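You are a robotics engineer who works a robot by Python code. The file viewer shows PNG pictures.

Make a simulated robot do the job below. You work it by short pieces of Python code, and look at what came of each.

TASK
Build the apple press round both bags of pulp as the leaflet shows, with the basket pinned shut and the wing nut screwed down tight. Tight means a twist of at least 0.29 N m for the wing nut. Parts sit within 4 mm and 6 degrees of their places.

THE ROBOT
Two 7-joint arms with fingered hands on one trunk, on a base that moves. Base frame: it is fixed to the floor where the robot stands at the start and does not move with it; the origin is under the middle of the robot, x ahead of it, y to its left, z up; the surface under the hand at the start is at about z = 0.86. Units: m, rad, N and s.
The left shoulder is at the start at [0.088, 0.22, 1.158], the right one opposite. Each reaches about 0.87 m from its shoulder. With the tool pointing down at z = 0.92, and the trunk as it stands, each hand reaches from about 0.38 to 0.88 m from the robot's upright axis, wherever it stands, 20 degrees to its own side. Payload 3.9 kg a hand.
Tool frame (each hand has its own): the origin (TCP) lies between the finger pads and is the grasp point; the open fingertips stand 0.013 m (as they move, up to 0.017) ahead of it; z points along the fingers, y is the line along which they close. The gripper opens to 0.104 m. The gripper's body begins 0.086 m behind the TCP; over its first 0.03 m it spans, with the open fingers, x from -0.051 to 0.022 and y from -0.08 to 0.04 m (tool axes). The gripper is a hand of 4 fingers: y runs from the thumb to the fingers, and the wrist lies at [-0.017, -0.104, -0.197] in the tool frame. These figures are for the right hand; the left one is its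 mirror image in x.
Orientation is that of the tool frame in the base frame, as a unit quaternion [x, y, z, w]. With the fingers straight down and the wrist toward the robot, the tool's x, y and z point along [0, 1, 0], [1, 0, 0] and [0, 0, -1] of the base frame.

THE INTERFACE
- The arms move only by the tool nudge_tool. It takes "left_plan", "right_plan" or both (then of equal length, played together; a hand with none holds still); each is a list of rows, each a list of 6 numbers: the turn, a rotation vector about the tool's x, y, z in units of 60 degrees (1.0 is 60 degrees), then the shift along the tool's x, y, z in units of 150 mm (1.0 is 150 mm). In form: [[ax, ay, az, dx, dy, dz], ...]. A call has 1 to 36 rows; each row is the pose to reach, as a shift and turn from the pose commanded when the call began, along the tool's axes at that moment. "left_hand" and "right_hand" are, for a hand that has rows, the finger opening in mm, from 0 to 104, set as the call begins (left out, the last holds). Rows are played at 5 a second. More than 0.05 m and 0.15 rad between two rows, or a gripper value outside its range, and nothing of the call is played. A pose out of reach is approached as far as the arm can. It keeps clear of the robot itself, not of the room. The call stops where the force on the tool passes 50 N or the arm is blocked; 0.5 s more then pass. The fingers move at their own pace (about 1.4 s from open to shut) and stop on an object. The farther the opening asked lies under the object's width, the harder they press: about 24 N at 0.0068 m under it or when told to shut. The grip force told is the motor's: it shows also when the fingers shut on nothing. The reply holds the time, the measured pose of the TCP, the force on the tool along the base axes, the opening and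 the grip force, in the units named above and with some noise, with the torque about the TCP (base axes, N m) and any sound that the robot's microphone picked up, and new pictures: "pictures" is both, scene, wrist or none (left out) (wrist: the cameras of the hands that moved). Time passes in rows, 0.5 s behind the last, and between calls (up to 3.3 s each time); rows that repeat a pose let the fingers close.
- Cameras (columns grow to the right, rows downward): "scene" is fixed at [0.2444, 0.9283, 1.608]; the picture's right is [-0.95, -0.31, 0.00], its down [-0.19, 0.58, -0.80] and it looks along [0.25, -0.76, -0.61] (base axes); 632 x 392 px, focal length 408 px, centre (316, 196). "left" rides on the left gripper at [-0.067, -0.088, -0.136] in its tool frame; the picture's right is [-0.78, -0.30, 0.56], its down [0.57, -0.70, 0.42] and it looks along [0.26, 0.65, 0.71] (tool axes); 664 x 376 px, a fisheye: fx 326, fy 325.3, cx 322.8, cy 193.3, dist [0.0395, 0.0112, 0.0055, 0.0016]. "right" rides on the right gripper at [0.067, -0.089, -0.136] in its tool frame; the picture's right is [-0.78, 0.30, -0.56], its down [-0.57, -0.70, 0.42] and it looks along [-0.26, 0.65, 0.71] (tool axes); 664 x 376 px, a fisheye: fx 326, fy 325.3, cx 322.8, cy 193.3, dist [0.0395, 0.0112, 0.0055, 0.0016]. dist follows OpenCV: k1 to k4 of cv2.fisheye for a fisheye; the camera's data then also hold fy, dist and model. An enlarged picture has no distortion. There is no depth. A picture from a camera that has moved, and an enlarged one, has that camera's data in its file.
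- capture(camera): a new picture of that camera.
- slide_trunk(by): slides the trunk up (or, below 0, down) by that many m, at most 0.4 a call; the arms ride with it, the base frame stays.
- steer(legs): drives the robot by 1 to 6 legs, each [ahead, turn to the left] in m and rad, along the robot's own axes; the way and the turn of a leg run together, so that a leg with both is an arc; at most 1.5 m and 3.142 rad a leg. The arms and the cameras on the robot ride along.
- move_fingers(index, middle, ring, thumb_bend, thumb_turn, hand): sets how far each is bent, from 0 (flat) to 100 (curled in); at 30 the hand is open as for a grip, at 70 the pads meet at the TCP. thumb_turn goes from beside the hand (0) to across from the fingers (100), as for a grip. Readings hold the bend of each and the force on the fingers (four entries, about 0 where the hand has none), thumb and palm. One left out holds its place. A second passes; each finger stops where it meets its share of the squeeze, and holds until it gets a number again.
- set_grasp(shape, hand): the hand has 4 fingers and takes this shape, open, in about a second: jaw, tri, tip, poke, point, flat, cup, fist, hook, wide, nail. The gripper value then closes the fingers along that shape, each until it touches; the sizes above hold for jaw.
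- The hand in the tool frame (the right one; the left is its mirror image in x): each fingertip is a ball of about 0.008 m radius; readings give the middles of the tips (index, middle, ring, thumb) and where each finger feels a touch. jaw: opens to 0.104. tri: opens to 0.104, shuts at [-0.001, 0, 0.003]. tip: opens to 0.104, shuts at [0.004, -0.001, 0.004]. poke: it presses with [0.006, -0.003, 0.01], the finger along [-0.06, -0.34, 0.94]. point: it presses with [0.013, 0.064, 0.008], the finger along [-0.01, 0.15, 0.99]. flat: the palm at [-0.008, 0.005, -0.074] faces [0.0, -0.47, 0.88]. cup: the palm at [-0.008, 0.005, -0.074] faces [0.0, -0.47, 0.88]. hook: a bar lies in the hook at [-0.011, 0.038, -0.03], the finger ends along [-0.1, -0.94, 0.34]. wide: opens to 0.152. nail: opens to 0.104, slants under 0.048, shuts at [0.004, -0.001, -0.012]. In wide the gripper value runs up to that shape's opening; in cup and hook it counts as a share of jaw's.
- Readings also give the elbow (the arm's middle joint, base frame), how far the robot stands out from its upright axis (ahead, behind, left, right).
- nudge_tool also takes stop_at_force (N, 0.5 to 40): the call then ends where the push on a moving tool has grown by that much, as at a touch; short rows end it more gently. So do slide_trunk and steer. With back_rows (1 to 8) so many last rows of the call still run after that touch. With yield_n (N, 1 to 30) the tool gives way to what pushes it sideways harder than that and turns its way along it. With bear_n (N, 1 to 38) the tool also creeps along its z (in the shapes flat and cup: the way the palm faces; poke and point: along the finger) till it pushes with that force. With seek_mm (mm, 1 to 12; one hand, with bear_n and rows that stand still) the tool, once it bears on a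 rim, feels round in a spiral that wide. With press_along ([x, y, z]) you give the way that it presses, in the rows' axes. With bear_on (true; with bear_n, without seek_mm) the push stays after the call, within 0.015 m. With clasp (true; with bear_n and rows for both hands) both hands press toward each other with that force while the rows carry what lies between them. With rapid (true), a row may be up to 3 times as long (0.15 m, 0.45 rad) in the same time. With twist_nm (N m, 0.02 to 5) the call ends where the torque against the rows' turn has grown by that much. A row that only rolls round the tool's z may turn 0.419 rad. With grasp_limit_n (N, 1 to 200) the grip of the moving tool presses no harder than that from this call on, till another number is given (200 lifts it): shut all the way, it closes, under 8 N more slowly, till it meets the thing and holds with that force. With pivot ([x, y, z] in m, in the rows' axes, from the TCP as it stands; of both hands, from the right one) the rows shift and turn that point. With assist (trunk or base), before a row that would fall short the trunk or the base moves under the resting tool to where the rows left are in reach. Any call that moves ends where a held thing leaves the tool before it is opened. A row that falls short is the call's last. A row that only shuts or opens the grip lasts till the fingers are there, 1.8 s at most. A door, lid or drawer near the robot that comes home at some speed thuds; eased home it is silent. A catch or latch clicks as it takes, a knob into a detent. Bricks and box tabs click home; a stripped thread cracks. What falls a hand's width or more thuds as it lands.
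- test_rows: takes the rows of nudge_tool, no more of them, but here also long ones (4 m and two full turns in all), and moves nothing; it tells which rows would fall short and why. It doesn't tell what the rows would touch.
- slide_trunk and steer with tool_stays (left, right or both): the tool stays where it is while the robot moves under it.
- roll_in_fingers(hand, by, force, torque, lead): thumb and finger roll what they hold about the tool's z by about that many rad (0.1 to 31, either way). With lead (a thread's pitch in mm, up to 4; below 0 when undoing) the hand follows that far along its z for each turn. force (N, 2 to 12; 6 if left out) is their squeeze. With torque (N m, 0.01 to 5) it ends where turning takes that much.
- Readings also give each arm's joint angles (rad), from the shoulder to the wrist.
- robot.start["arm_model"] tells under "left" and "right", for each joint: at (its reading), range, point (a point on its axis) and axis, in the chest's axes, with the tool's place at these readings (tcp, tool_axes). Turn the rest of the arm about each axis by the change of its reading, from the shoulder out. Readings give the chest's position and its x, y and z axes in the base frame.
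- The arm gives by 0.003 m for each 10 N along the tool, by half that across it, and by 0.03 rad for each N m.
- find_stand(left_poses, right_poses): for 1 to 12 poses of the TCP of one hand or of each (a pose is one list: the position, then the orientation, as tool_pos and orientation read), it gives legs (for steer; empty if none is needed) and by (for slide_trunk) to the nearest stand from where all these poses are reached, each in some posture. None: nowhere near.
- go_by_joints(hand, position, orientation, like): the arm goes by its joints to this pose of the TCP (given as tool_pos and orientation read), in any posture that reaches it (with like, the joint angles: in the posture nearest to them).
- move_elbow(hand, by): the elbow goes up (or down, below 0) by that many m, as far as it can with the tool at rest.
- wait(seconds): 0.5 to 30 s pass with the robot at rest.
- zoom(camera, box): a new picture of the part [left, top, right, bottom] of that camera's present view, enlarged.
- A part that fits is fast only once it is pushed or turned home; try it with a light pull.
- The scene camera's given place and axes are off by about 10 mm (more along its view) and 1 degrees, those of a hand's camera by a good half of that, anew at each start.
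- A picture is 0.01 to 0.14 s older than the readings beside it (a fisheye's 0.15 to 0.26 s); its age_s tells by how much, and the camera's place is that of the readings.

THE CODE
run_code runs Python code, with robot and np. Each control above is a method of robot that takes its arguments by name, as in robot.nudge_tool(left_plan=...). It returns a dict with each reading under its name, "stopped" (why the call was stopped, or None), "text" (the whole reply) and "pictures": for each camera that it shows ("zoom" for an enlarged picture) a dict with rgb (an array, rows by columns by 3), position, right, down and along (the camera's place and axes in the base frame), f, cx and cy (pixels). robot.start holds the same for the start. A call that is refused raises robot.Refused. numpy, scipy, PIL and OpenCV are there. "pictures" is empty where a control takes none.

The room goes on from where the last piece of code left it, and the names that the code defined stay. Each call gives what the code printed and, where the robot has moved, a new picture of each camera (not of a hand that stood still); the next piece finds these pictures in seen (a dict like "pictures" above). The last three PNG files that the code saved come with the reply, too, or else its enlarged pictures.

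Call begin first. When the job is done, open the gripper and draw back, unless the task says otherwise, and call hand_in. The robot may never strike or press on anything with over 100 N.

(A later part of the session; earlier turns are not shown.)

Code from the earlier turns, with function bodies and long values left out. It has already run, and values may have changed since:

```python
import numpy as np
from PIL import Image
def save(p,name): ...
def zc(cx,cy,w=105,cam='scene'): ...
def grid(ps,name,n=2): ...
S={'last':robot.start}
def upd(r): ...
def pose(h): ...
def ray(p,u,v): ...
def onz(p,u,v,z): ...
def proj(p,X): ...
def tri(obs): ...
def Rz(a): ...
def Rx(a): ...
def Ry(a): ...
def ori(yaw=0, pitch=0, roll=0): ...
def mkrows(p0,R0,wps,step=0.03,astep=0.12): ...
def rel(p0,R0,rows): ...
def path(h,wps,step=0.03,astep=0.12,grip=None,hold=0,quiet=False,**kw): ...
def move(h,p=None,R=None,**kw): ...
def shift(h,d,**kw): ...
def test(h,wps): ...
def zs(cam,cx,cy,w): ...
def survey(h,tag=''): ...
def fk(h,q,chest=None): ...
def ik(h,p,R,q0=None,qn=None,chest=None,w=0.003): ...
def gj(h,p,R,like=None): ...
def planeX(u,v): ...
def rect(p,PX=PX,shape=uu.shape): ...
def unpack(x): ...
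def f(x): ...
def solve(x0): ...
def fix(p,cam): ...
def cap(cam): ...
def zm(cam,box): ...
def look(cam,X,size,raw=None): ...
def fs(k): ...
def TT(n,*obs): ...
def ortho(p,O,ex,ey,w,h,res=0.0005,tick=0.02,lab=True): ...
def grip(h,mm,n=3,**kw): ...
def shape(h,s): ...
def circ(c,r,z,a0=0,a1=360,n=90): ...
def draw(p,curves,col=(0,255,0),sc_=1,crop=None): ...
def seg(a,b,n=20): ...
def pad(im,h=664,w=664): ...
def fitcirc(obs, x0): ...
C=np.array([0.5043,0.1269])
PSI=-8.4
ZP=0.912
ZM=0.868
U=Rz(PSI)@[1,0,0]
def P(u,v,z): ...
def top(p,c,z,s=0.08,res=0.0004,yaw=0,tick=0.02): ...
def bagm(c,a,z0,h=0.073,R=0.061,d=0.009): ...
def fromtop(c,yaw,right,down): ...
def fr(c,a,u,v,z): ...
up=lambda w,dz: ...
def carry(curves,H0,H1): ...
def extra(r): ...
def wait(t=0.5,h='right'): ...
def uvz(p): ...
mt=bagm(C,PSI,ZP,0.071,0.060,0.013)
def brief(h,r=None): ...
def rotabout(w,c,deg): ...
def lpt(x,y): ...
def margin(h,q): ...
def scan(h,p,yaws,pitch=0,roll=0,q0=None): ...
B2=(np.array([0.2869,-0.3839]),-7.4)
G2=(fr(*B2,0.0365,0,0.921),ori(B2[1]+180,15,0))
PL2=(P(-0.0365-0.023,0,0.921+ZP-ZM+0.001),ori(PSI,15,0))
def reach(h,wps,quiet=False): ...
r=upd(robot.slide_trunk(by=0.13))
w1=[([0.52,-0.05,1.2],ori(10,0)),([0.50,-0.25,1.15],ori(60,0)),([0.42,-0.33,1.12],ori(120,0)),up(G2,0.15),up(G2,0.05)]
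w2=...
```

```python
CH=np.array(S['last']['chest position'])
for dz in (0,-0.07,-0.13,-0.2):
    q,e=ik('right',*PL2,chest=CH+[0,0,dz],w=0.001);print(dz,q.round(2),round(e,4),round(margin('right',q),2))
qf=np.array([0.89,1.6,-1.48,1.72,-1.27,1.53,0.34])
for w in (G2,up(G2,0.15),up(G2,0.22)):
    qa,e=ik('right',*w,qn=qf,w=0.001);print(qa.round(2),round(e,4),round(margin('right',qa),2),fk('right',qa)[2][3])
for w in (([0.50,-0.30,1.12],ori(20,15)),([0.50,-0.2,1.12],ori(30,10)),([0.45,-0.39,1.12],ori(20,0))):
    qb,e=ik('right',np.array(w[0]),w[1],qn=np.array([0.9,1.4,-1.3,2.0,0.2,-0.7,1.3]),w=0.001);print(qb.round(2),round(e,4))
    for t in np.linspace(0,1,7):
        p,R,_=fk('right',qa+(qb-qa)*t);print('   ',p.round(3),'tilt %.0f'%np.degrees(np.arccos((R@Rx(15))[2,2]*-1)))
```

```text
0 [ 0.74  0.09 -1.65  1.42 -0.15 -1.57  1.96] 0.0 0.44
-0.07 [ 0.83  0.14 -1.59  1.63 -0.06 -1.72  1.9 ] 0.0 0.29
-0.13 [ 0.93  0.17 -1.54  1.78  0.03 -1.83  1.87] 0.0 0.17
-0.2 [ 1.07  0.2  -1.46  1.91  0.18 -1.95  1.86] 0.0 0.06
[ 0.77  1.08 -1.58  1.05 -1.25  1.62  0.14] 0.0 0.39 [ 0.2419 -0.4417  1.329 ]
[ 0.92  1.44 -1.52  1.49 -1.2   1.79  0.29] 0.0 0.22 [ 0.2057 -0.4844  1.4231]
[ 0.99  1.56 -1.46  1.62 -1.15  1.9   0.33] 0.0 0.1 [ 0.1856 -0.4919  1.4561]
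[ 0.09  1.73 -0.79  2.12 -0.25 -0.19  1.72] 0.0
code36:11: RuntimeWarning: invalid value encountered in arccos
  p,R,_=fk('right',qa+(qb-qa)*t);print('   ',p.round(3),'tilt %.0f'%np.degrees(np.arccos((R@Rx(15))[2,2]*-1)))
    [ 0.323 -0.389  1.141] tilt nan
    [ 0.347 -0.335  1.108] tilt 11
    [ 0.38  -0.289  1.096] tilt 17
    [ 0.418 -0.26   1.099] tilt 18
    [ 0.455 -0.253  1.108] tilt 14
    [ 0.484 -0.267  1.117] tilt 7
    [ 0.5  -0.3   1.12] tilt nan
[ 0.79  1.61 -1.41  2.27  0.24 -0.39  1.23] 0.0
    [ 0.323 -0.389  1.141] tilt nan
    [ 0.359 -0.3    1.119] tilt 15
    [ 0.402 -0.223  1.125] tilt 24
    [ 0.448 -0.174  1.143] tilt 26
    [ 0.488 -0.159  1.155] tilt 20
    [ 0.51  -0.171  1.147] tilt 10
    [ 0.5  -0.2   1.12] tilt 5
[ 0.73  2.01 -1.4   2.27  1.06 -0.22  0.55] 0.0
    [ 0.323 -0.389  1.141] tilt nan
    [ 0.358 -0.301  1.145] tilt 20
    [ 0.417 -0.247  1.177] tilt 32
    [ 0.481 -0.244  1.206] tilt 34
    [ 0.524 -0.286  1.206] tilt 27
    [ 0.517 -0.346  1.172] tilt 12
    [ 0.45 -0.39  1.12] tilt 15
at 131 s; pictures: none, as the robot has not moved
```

```python
WM=(np.array([0.50,-0.30,1.15]),ori(20,15))
qb,e=ik('right',*WM,qn=np.array([0.6,1.4,-1.2,2.0,0.0,-0.5,1.5]),w=0.001);print(qb)
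if reach('right',[WM]): move('right',*WM,grip=75)
print(S['last']['right_joint angles'])
qa,e=ik('right',*up(G2,0.2),qn=qf,w=0.001)
q=np.array(S['last']['right_joint angles'])
for t in np.linspace(0,1,7): print(fk('right',q+(qa-q)*t)[0].round(3),end=' ')
gj('right',*up(G2,0.2),like=qa)
if reach('right',[G2]): move('right',*up(G2,0.055),hold=2)
m2=bagm(*B2,ZM,0.070,0.060,0.013)
a=look('right',fr(*B2,0.03,0,0.92),0.18);b=look('scene',[0.40,-0.39,0.98],0.4)
grid([draw(a,m2),pad(draw(b,m2))],'a.png')
```

```text
[ 0.3231  1.8583 -0.9869  2.1513 -0.3726 -0.1446  1.9419]
every row is in reach
right p [ 0.4971 -0.2998  1.1509] uvz [  55.2 -423.2 1150.9] yaw 19.8 z [ 0.241  0.085 -0.967] F [0.2, -0.2, -1.0] w 0.0754 g 0.0
[0.126, 1.857, -0.782, 2.169, -0.269, -0.159, 1.84]
[ 0.498 -0.3    1.152] [ 0.48  -0.277  1.138] [ 0.45  -0.269  1.12 ] [ 0.415 -0.277  1.103] [ 0.378 -0.302  1.092] [ 0.346 -0.341  1.096] [ 0.323 -0.389  1.121] right p [ 0.3237 -0.3891  1.1218] uvz [-103.3 -536.8 1121.8] yaw 172.8 z [-0.256  0.033 -0.966] F [-0.1, 0.1, 0.4] w 0.0754 g 0.1
  q [0.911, 1.525, -1.396, 1.587, -1.183, 1.892, 0.333] elbow [0.1879, -0.4954, 1.4419]
every row is in reach
right p [ 0.3222 -0.3862  0.9757] uvz [-105.2 -534.2  975.7] yaw 172.7 z [-0.255  0.032 -0.966] F [-0.5, -0.2, -0.4] w 0.0754 g 0.0
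at 139 s; pictures: scene, right, a.png
```

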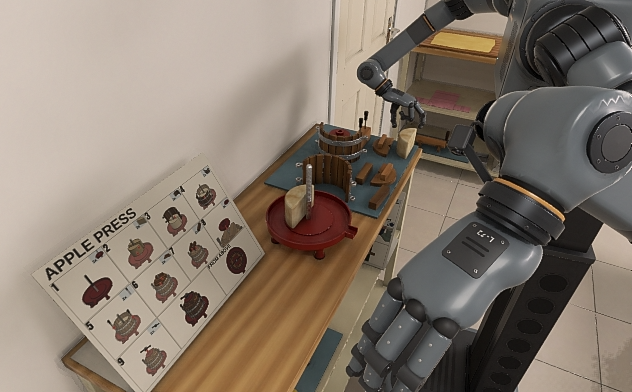

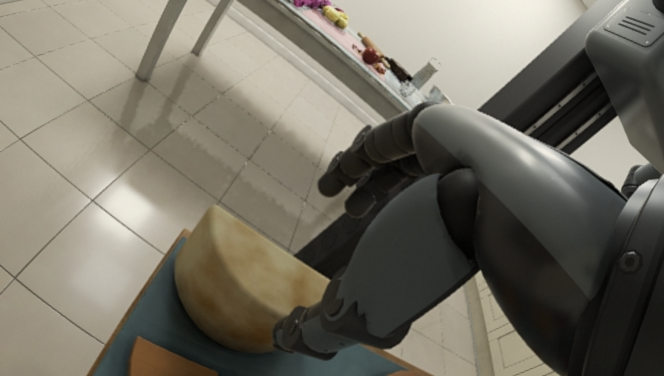

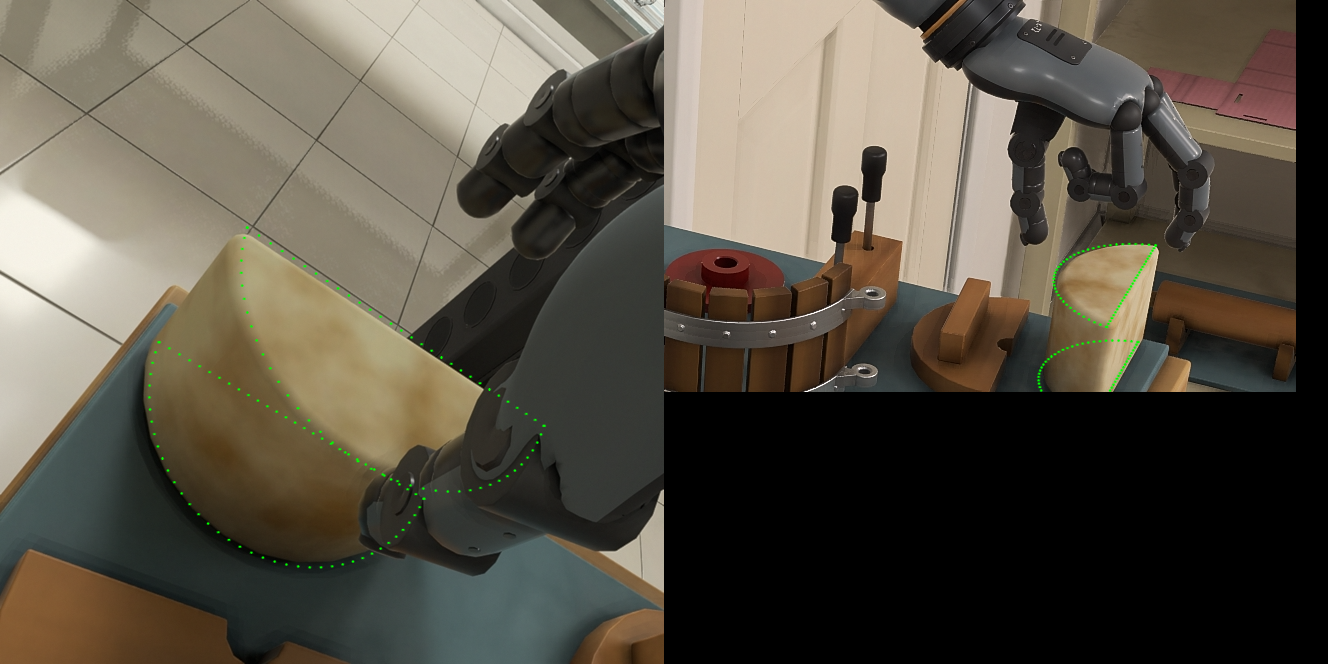

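```python
move('right',*G2,step=0.008,stop_at_force=5,hold=1)
grip('right',0,6,grasp_limit_n=20)
HG=pose('right');brief('right')
shift('right',[0,0,0.025],step=0.006,hold=4);print(S['last']['right_mean force'],S['last']['right_finger forces'])
m=carry(m2,HG,pose('right'))
b=look('right',fr(*B2,0.03,0,0.945),0.16);c_=look('scene',fr(*B2,0.03,0,0.94),0.24)
grid([draw(b,m),pad(draw(c_,m))],'a.png',2)
```

```text
right p [ 0.3236 -0.3899  0.9201] uvz [-103.3 -537.7  920.1] yaw 172.2 z [-0.256  0.037 -0.966] F [0.0, 1.0, 0.7] w 0.0754 g 0.1
  w 0.0414 g 20.9 ff [9.3, 9.9, 0.0, 0.0, 18.5, 0.1] tips [[0.009, 0.028, 0.004], [-0.01, 0.029, 0.004], [-0.029, -0.005, -0.065], [-0.001, -0.031, 0.003]] F [-0.17, -0.11, 0.16] None
right p [ 0.324  -0.3901  0.9203] uvz [-102.8 -537.8  920.3] yaw 172.1 z [-0.255  0.036 -0.966] F [-0.1, -0.5, 0.4] w 0.0414 g 20.9
right p [ 0.324  -0.3914  0.9449] uvz [-102.7 -539.1  944.9] yaw 172.1 z [-0.255  0.036 -0.966] F [0.8, 0.6, -3.7] w 0.0406 g 20.0
[-0.09, 0.09, -2.61] [9.5, 9.1, 0.1, 0.0, 18.5, 0.1]
at 147 s; pictures: scene, right, a.png
```

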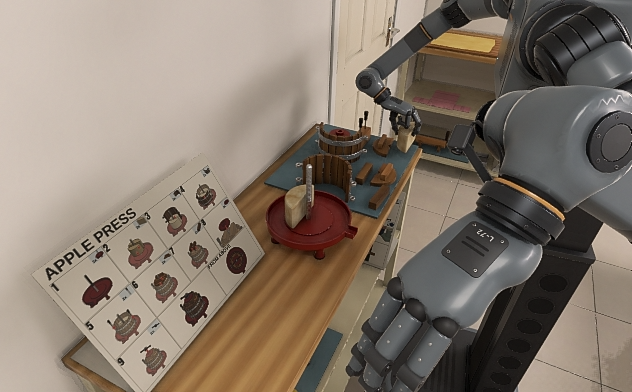

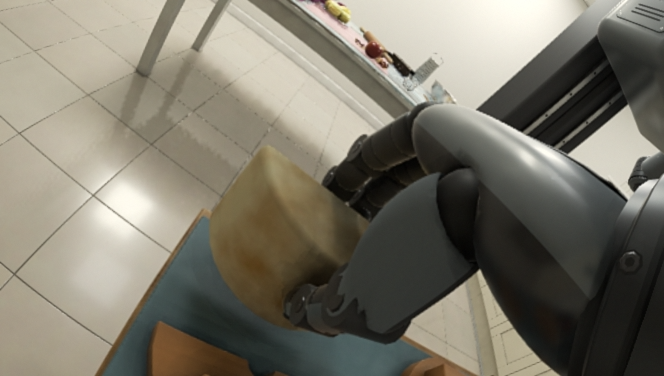

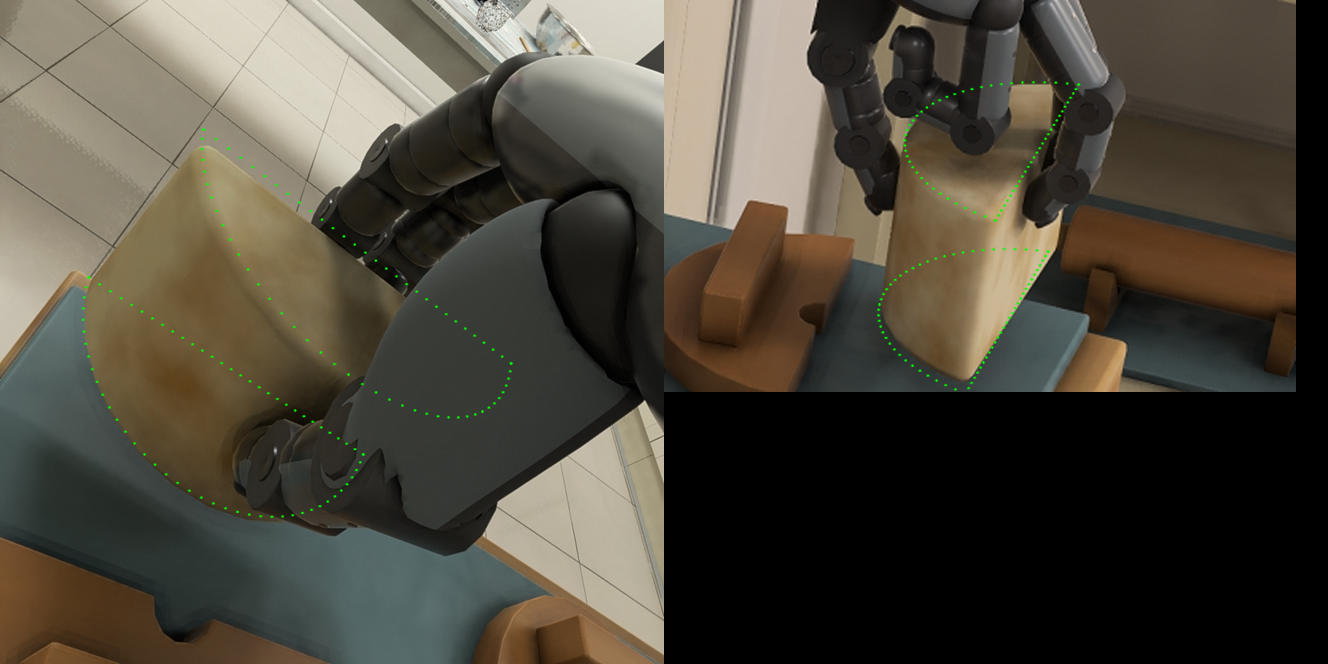

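```python
move('right',*up(G2,0.215),step=0.02)
gj('right',*WM,like=[0.3,1.8,-0.95,2.15,-0.25,-0.2,1.8])
print(S['last']['right_finger forces'])
w=[([0.50,-0.12,1.10],ori(10,15)),(PL2[0]+[-0.02,-0.05,0.10],PL2[1]),(PL2[0]-0.012*U+[0,0,0.07],PL2[1]),(PL2[0]-0.012*U+[0,0,0.022],PL2[1])]
print(reach('right',w+[PL2]))
```

```text
right p [ 0.3233 -0.3862  1.1352] uvz [-104.1 -534.  1135.2] yaw 172.8 z [-0.26   0.028 -0.965] F [0.0, 1.0, -3.1] w 0.0399 g 20.2
right p [ 0.4996 -0.2993  1.1509] uvz [  57.6 -422.3 1150.9] yaw 20.1 z [ 0.247  0.091 -0.965] F [-0.4, 0.6, -1.8] w 0.0397 g 19.9
  q [0.147, 1.852, -0.801, 2.164, -0.291, -0.157, 1.861] elbow [0.1012, -0.5079, 1.4855]
[9.0, 8.5, 0.0, 0.0, 17.6, 0.1]
every row is in reach
True
at 153 s; pictures: scene, right
```

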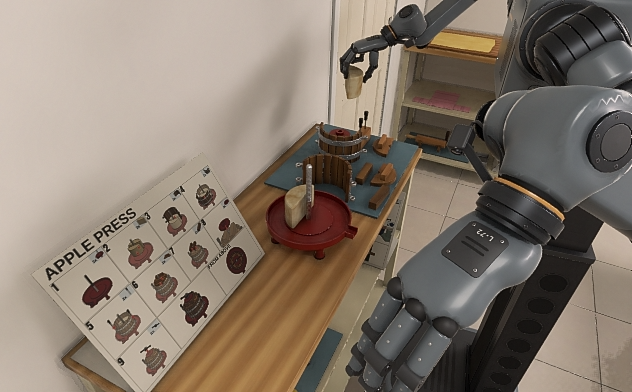

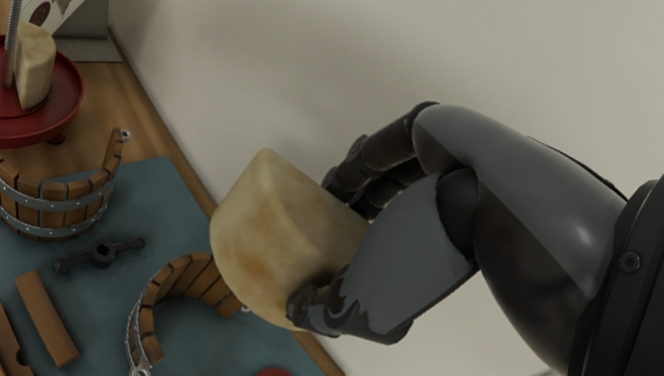

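```python
path('right',w[:2],step=0.02,astep=0.08)
path('right',w[2:],step=0.01,stop_at_force=4,hold=2)
print(S['last']['right_joint angles'],S['last']['right_elbow'])
m=carry(m2,HG,pose('right'))
b=look('right',P(-0.05,0,0.965),0.2);c_=look('scene',P(-0.05,0,0.97),0.22)
grid([draw(b,m),pad(draw(c_,m))],'a.png',2)
```

```text
right p [0.4248 0.085  1.0655] uvz [ -72.5  -53.1 1065.5] yaw -8.5 z [ 0.251 -0.042 -0.967] F [-0.2, -0.5, -2.8] w 0.0397 g 19.9
right p [0.4355 0.1379 0.9873] uvz [-69.7   0.8 987.3] yaw -8.5 z [ 0.253 -0.036 -0.967] F [-0.4, 0.7, -3.0] w 0.0406 g 20.4
[0.609, 0.073, -1.525, 1.47, -0.291, -1.606, 1.817] [0.2403, -0.1987, 1.1839]
at 163 s; pictures: scene, right, a.png
```

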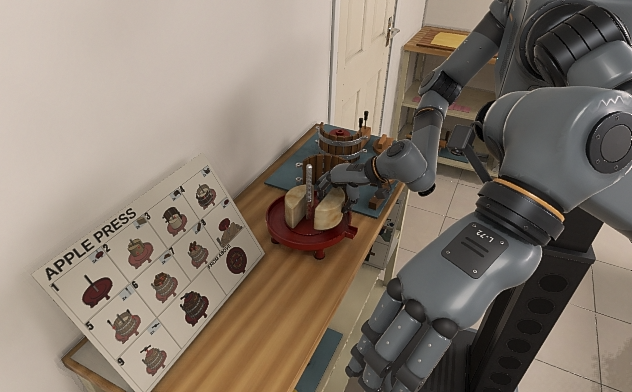

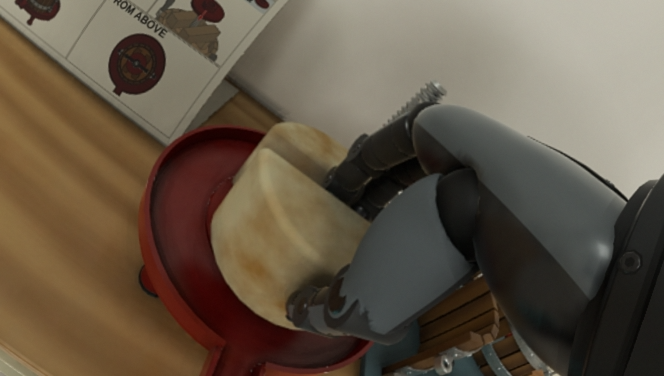

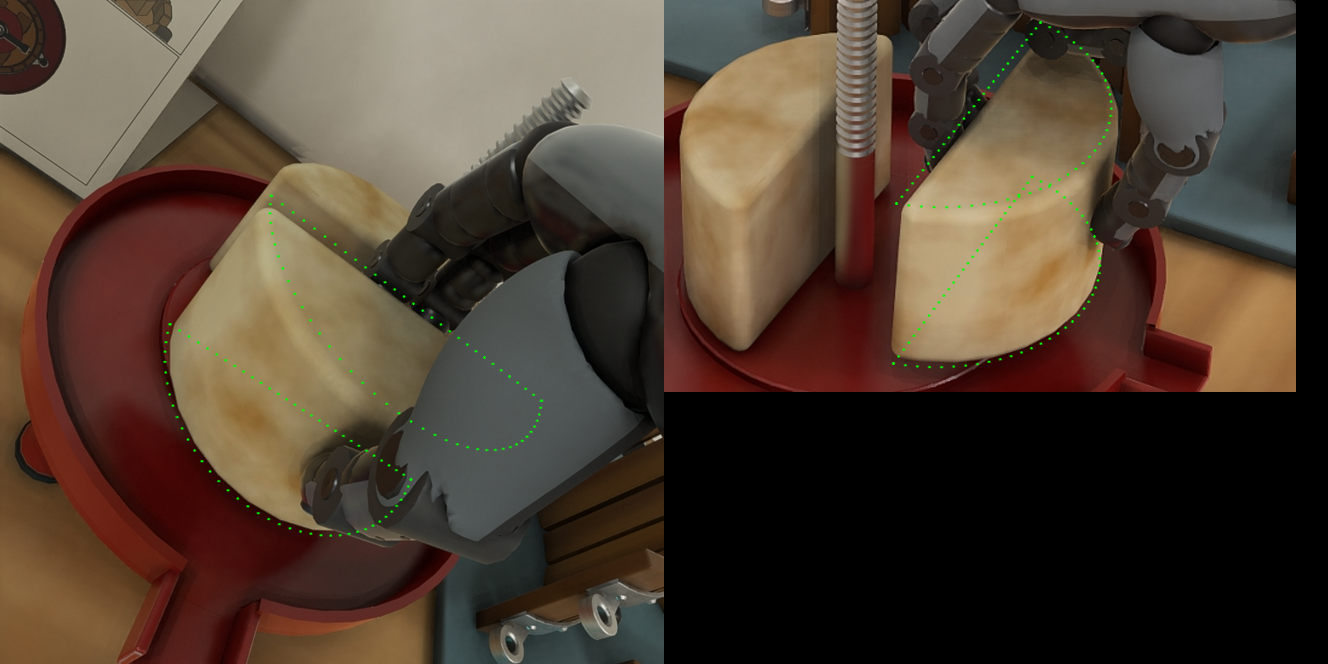

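```python
R2=ori(PSI+3,14,0)
move('right',P(-0.066,0,0.973),R2,step=0.004,stop_at_force=3,hold=1)
move('right',P(-0.050,0,0.973),R2,step=0.0015,stop_at_force=2.5,hold=1)
print(S['last']['text'][-400:])
mt2=bagm(C,PSI+180,ZP,0.070,0.060,0.013)
b=look('right',P(-0.04,0,0.96),0.2);c_=look('scene',P(-0.04,0,0.96),0.22)
grid([draw(b,mt2),pad(draw(c_,mt2))],'a.png',2)
```

```text
right p [0.4401 0.1368 0.973 ] uvz [-65.    0.4 973. ] yaw -5.3 z [ 0.247 -0.027 -0.969] F [-0.5, -0.1, -2.6] w 0.0406 g 20.1
right p [0.4499 0.1344 0.974 ] uvz [-54.9  -0.5 974. ] yaw -5.4 z [ 0.247 -0.017 -0.969] F [-0.8, -1.0, -3.0] w 0.04 g 20.8
   >> stopped in row 10 (right hand): the force on the tool changed by as much as was asked; the commanded pose now lies on the row's line, as far along as the tool got
wn, up): [-0.878, 0.062]
robot x, y, heading: [-0.0026, 0.0007, -0.001]
stands out: [0.506, 0.235, 0.761, 0.291]
chest position: [0.0003, 0.001, 1.4258]
chest axes: [[1.0, -0.0001, -0.0001], [0.0001, 1.0, -0.0002], [0.0001, 0.0002, 1.0]]
stopped in row 10 (right hand): the force on the tool changed by as much as was asked; the commanded pose now lies on the row's line, as far along as the tool got
at 167 s; pictures: scene, right, a.png
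```

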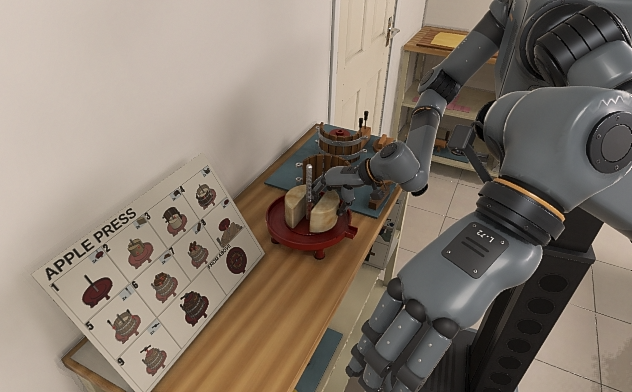

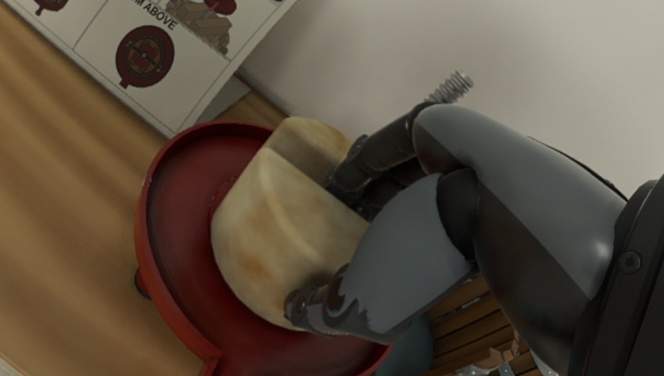

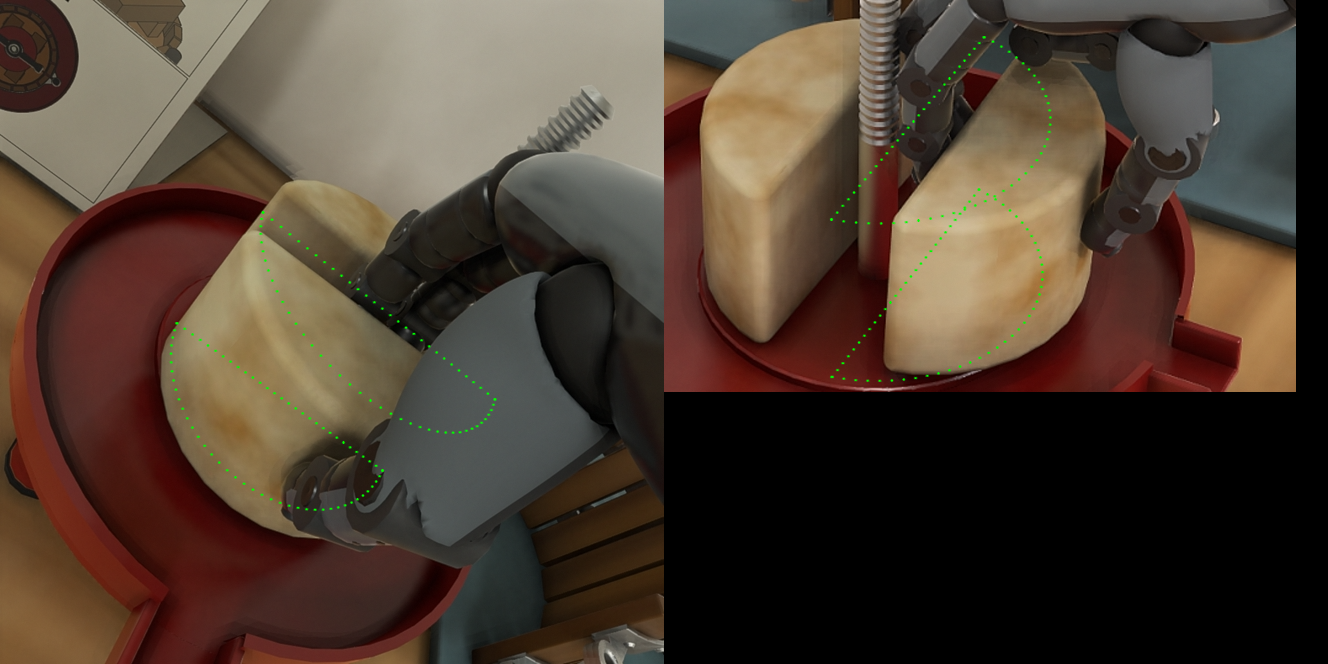

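```python
move('right',P(-0.0595,0.001,0.972),R2,step=0.003,hold=1)
shift('right',[0,0,-0.012],step=0.001,stop_at_force=3.5)
print(wait(),S['last']['right_bend'])
bd=S['last']['right_bend']
r=upd(robot.move_fingers(hand='right',thumb_bend=40));extra(r);print(r['right_bend'],r['right_finger forces'],r['right_fingertips'],r['right_ft_force'])
c_=look('scene',P(-0.04,0,0.96),0.22);save(c_,'a.png')
```

```text
right p [0.4458 0.1366 0.9723] uvz [-59.3   1.1 972.3] yaw -5.5 z [ 0.228 -0.024 -0.973] F [0.2, -0.4, -3.1] w 0.0399 g 20.0
right p [0.4443 0.1361 0.9668] uvz [-60.7   0.3 966.8] yaw -5.5 z [ 0.23  -0.022 -0.973] F [0.3, -0.8, -1.1] w 0.0399 g 20.2
   >> stopped in row 9 (right hand): the force on the tool changed by as much as was asked; the commanded pose now lies on the row's line, as far along as the tool got
[-0.41 -0.12 -1.48] [54.0, 55.0, 100.0, 59.0, 100.0]
[54.0, 55.0, 100.0, 40.0, 100.0] [0.1, 0.3, 0.0, 0.0, 0.0, 0.1] [[0.0093, 0.0286, 0.0042], [-0.0111, 0.0275, 0.0026], [-0.03, -0.0039, -0.0657], [-0.0027, -0.0497, 0.002]] [0.4, 0.4, -0.1]
at 172 s; pictures: scene, right, a.png
```

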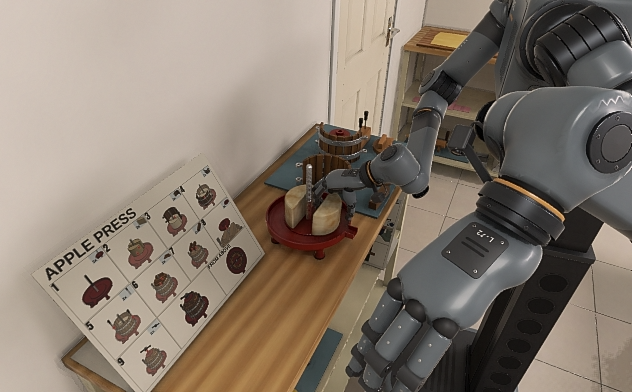

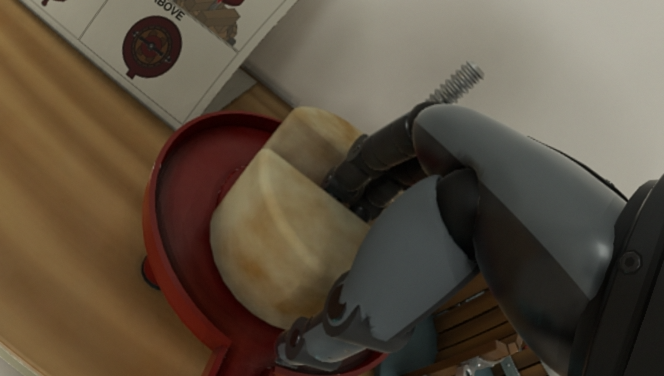

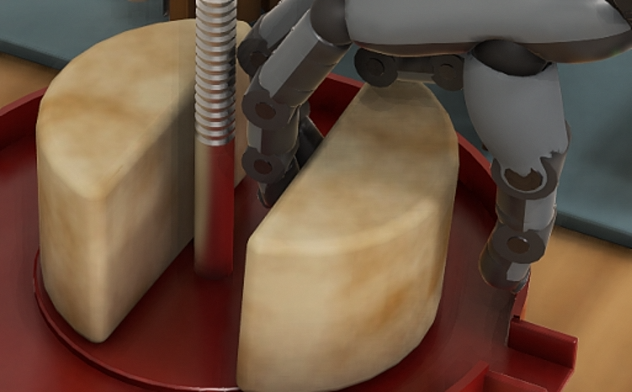

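```python
p,R=pose('right')
path('right',[(p+0.002*U,R),(p+0.002*U+[0,0,0.027],R),(p-0.02*U+[0,0,0.05],R)],step=0.004,stop_at_force=4)
shape('right','jaw')
OBS_R=(P(-0.02,-0.075,1.17),ori(PSI,-25,0))
w=[(P(-0.08,-0.05,1.16),ori(PSI,0)),OBS_R]
if reach('right',w): path('right',w,hold=2)
b=look('right',P(-0.01,0,0.96),0.2)
Image.fromarray(top(b,C,0.981,s=0.09,res=0.0003,yaw=PSI)).save('b.png')
```

```text
right p [0.4247 0.1384 1.017 ] uvz [ -80.4   -0.3 1017. ] yaw -5.5 z [ 0.231 -0.024 -0.973] F [0.4, 1.0, -0.2] w 0.0626 g 0.1
every row is in reach
right p [0.4756 0.0566 1.1706] uvz [ -18.1  -73.7 1170.6] yaw -8.2 z [-0.417  0.058 -0.907] F [0.7, 0.2, -0.2] w 0.0946 g 0.0
at 182 s; pictures: scene, right, b.png
```

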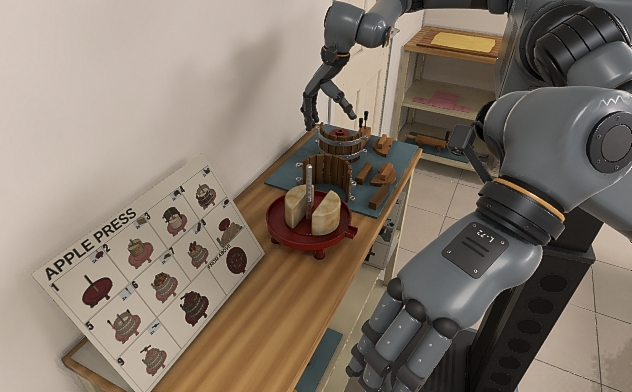

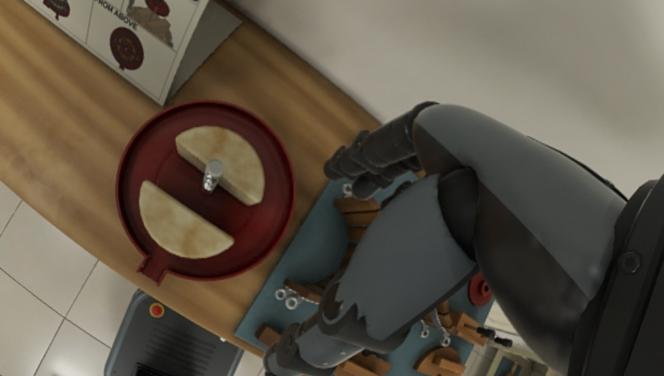

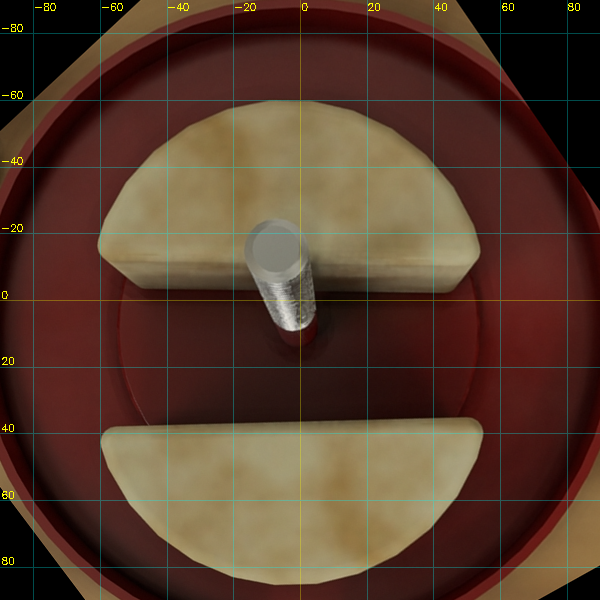

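```python
w=(np.array([0.58,-0.16,1.15]),ori(10,0))
if reach('right',[w]): move('right',*w)
shape('left','tip')
r=grip('left',70,4)
def vpose(h,mid,yaw,roll,pitch=0):
    "pose that puts the middle of index and thumb tips at mid, their line along heading yaw"
    t=np.array(S['last'][h+'_fingertips']);R=ori(yaw,pitch,roll);d=R@(t[0]-t[3])
    R=Rz(yaw-np.degrees(np.arctan2(d[1],d[0])))@R
    return (np.array(mid)-R@((t[0]+t[3])/2),R)
t=np.array(S['last']['left_fingertips']);hw=np.linalg.norm(t[0]-t[3])/2;du=np.sqrt(0.068**2-hw**2);print(hw,du)
PA=vpose('left',P(-0.0244-du-0.008,0.0005,0.927),PSI+90,-15);PB=vpose('left',P(-du,0.0005,0.927),PSI+90,-15)
w=[([0.35,0.45,1.2],ori(70,0)),(PA[0]+[-0.01,0.03,0.17],PA[1]),up(PA,0.08)]
if reach('left',w+[PA,PB]): path('left',w,hold=1)
print(S['last']['left_joint angles'],S['last']['left_elbow'])
```

```text
every row is in reach
right p [ 0.5795 -0.16    1.1501] uvz [ 116.3 -272.8 1150.1] yaw 10.1 z [-0.003 -0.    -1.   ] F [0.1, 0.1, 0.5] w 0.0946 g 0.0
  w 0.071 g 0.1 ff [0.0, 0.1, 0.1, 0.1, 0.1, 0.0] tips [[-0.01, 0.042, 0.005], [0.011, -0.003, -0.046], [0.03, -0.006, -0.054], [-0.0, -0.043, 0.003]] F [0.03, 0.14, 0.11] None
0.042905273568641884 0.05275544995543115
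every row is in reach
left p [0.4126 0.1428 1.0095] uvz [ -93.     2.3 1009.5] yaw 88.5 z [ 0.26  -0.007 -0.966] F [-0.7, -0.3, 0.0] w 0.071 g 0.1
[-0.164, -0.003, -0.705, 1.84, -0.796, -1.859, 2.112] [0.0473, 0.2039, 1.1368]
at 198 s; pictures: scene, right, left
```

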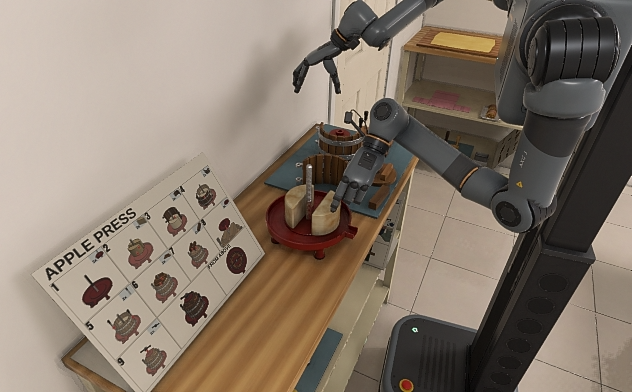

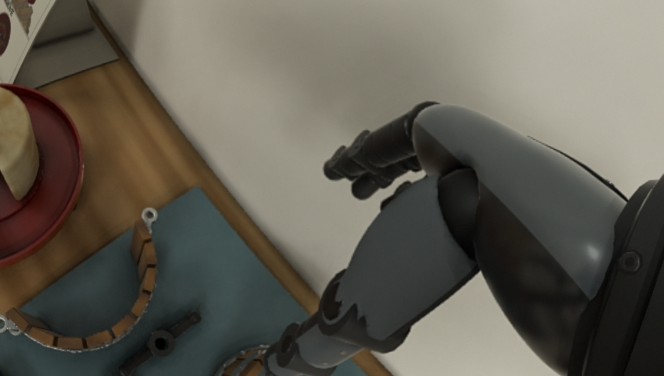

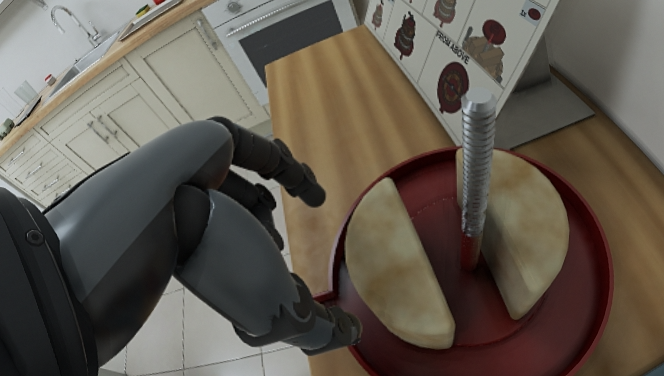

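```python
move('left',*up(PA,0.02),step=0.01,stop_at_force=3)
move('left',*PA,step=0.005,stop_at_force=3,hold=1)
move('left',PB[0]-0.008*U,PB[1],step=0.002,stop_at_force=8,hold=2)
print(S['last']['left_finger forces'],S['last']['left_fingertips'])
b=look('left',P(-0.01,0,0.96),0.2);c_=look('scene',P(-0.02,0,0.96),0.22)
grid([draw(b,mt2+mt),pad(draw(c_,mt2+mt))],'a.png',2)
```

```text
left p [0.4134 0.1392 0.9506] uvz [-91.7  -1.1 950.6] yaw 88.4 z [ 0.26  -0.008 -0.966] F [0.4, 0.0, -0.1] w 0.071 g 0.0
left p [0.4147 0.1405 0.9287] uvz [-90.6   0.4 928.7] yaw 88.5 z [ 0.26  -0.007 -0.966] F [0.7, -0.9, -0.2] w 0.071 g 0.0
left p [0.4365 0.1369 0.931 ] uvz [-68.5  -0.  931. ] yaw 88.5 z [ 0.262 -0.007 -0.965] F [0.8, -0.2, 0.5] w 0.0714 g 0.1
[0.4, 0.0, 0.0, 0.0, 0.4, 0.0] [[-0.0104, 0.0419, 0.0051], [0.0114, -0.0027, -0.0457], [0.03, -0.0062, -0.0545], [-0.0001, -0.0438, 0.0038]]
at 209 s; pictures: scene, left, a.png
```

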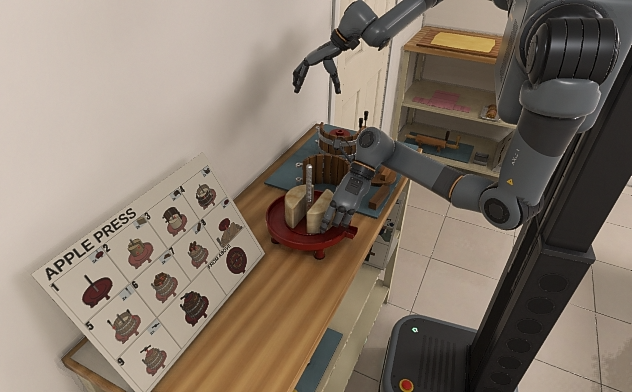

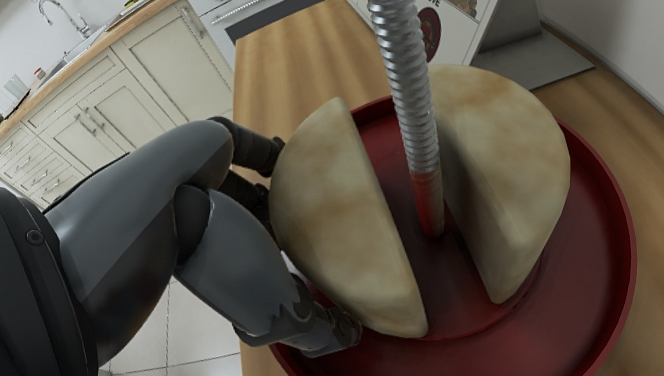

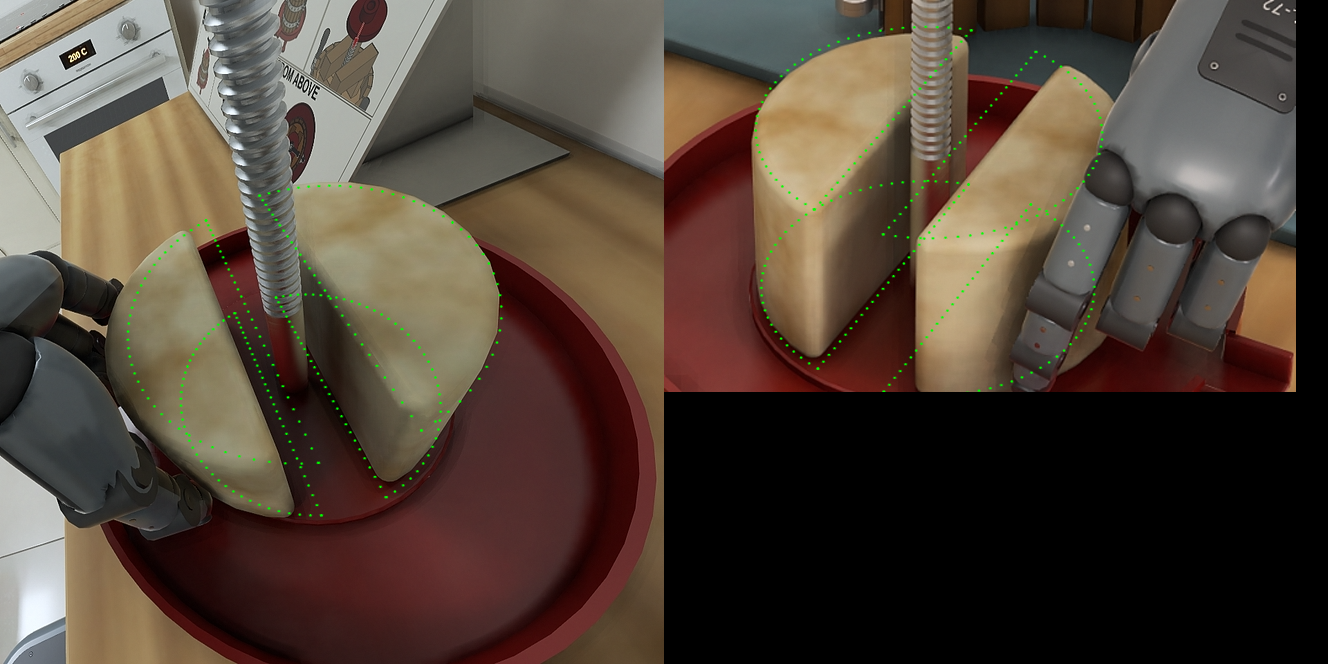

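```python
move('left',PB[0]+0.0*U,PB[1],step=0.0015,stop_at_force=8,hold=2)
b=look('left',P(-0.0,0,0.97),0.16);c_=look('scene',P(-0.0,0,0.96),0.22)
grid([top(b,C,0.981,s=0.07,res=0.00025,yaw=PSI,tick=0.01),top(c_,C,0.981,s=0.07,res=0.00025,yaw=PSI,tick=0.01)],'a.png',2)
```

```text
left p [0.4463 0.1347 0.9295] uvz [-58.5  -0.8 929.5] yaw 88.4 z [ 0.254 -0.01  -0.967] F [-1.5, 0.1, 0.8] w 0.0731 g 13.7
at 216 s; pictures: scene, left, a.png
```

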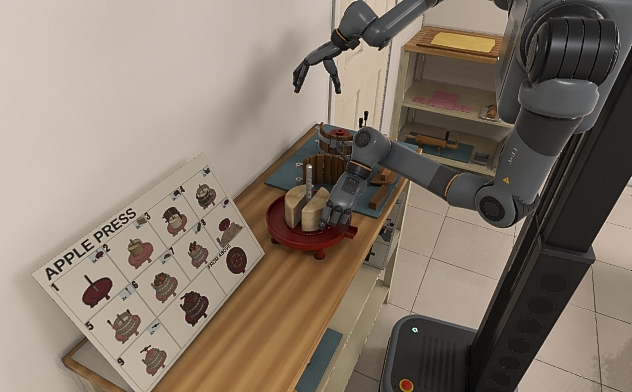

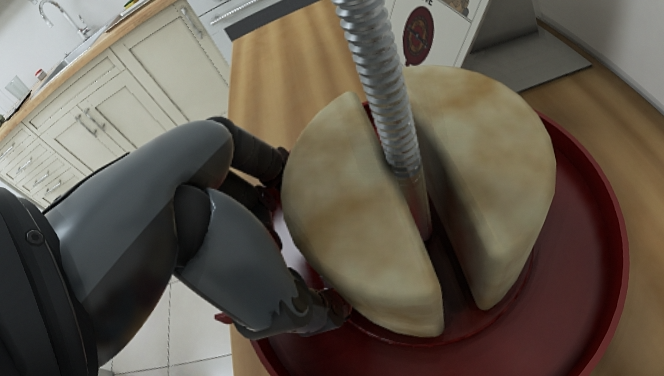

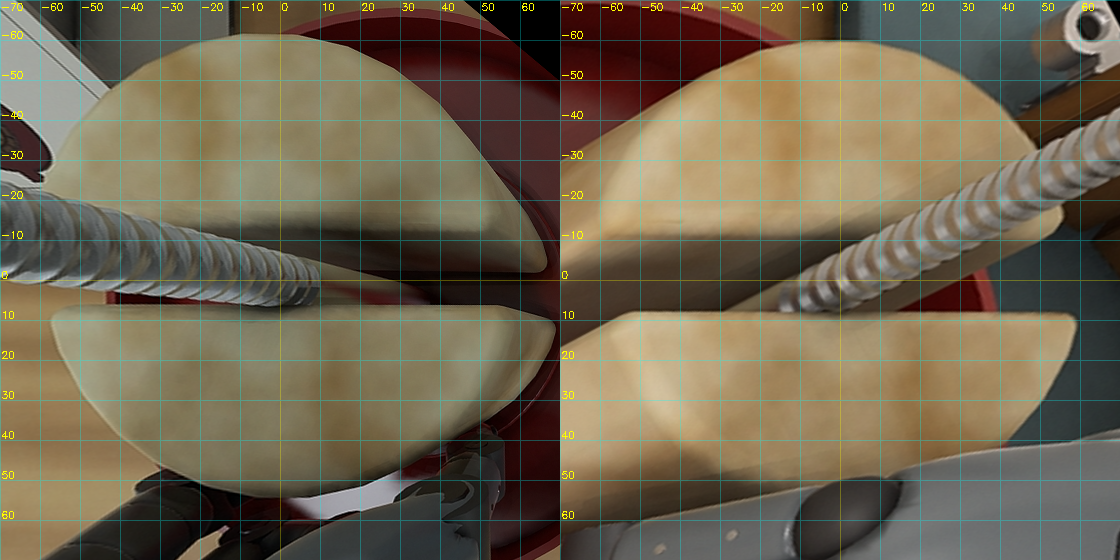

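```python
print(S['last']['left_finger forces'],S['last']['left_fingertips'],S['last'].get('left_touch'))
shift('left',-0.0055*U,step=0.001,hold=2)
print(S['last']['left_finger forces'],S['last']['left_fingertips'])
b=look('left',P(-0.0,0,0.97),0.16);c_=look('scene',P(-0.0,0,0.96),0.22)
grid([top(b,C,0.981,s=0.07,res=0.00025,yaw=PSI,tick=0.01),top(c_,C,0.981,s=0.07,res=0.00025,yaw=PSI,tick=0.01)],'a.png',2)
```

```text
[1.0, 0.0, 0.0, 0.0, 0.8, 0.0] [[-0.0103, 0.0404, 0.004], [0.0114, -0.0027, -0.0457], [0.03, -0.0062, -0.0545], [0.0, -0.0432, 0.0041]] [[-0.0151, 0.0361, 0.0059], None, None, [-0.0075, -0.0392, 0.0049]]
left p [0.441  0.1349 0.9299] uvz [-63.8  -1.3 929.9] yaw 88.5 z [ 0.254 -0.009 -0.967] F [0.1, -0.3, -0.3] w 0.0713 g 0.0
[0.0, 0.0, 0.1, 0.1, 0.0, 0.1] [[-0.0113, 0.0403, 0.0048], [0.0114, -0.0027, -0.0457], [0.03, -0.0062, -0.0545], [-0.0003, -0.0432, 0.0025]]
at 222 s; pictures: scene, left, a.png
```

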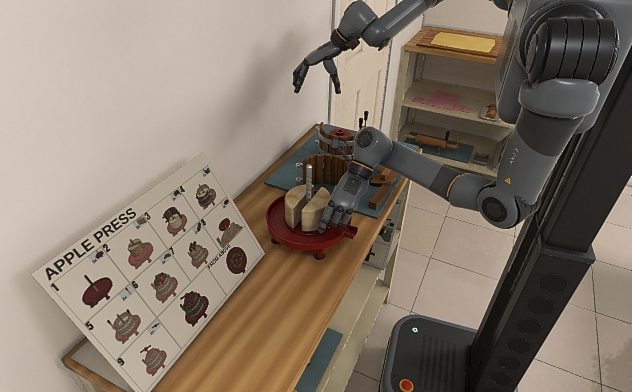

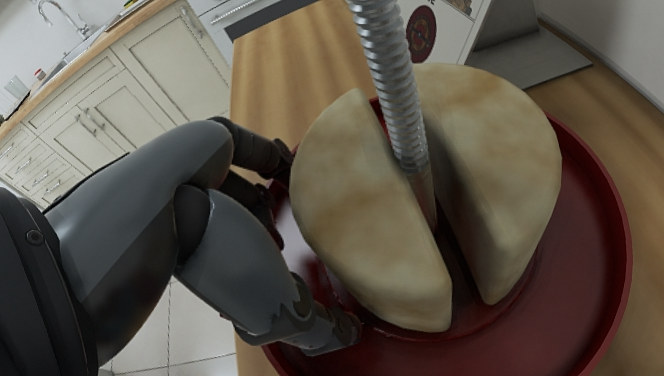

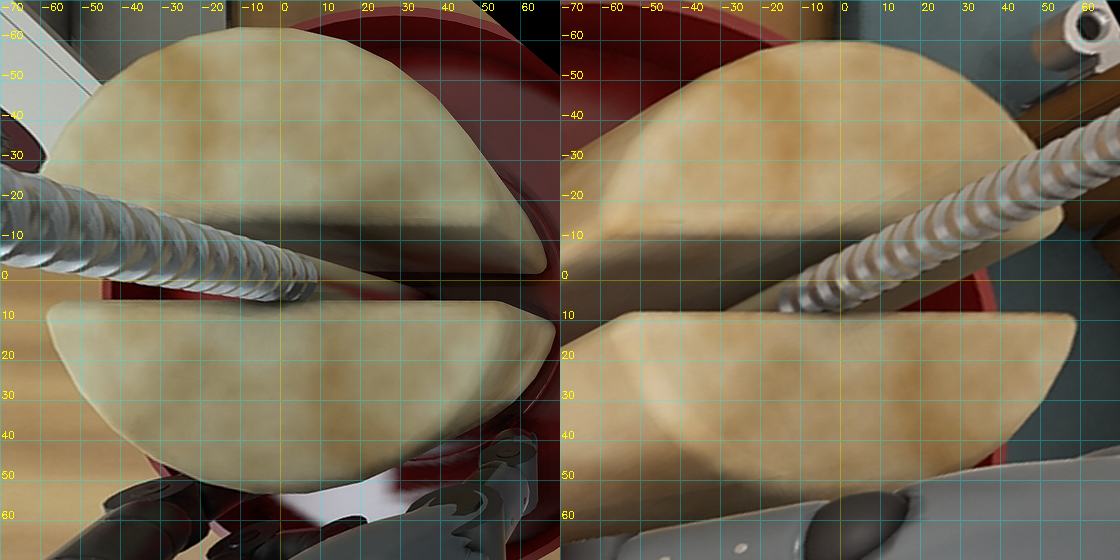

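```python
p,R=pose('left')
path('left',[(p-0.015*U,R),(p-0.015*U+[0,0,0.085],R)],step=0.012)
grip('left',40,4)
PD=vpose('left',P(-0.027,0.0,0.990),PSI+90,-15)
move('left',*up(PD,0.012),step=0.012,stop_at_force=3,hold=1)
move('left',*up(PD,-0.008),step=0.001,stop_at_force=4)
print(wait(h='left'),S['last']['left_finger forces'],S['last'].get('left_touch'))
```

```text
left p [0.4262 0.1385 1.0138] uvz [ -79.     0.1 1013.8] yaw 88.4 z [ 0.254 -0.01  -0.967] F [-0.5, 0.3, -0.2] w 0.0711 g 0.2
  w 0.0393 g 0.1 ff [0.1, 0.1, 0.1, 0.1, 0.0, 0.0] tips [[-0.009, 0.027, 0.004], [0.011, -0.003, -0.046], [0.03, -0.006, -0.054], [0.0, -0.028, 0.003]] F [0.18, -0.06, -0.05] None
left p [0.4728 0.1306 1.0062] uvz [ -31.7   -0.9 1006.2] yaw 90.7 z [ 0.262  0.006 -0.965] F [0.3, -0.2, -0.1] w 0.0394 g 0.0
left p [0.4724 0.1324 0.9972] uvz [-32.4   0.8 997.2] yaw 90.8 z [ 0.262  0.004 -0.965] F [-0.1, 0.3, 0.7] w 0.0402 g 0.0
   >> stopped in row 10 (left hand): the force on the tool changed by as much as was asked; the commanded pose now lies on the row's line, as far along as the tool got
[0.13 0.51 1.07] [0.1, 0.0, 0.0, 0.0, 2.0, 0.0] [None, None, None, [0.0056, -0.0307, 0.0135]]
at 234 s; pictures: scene, left
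```

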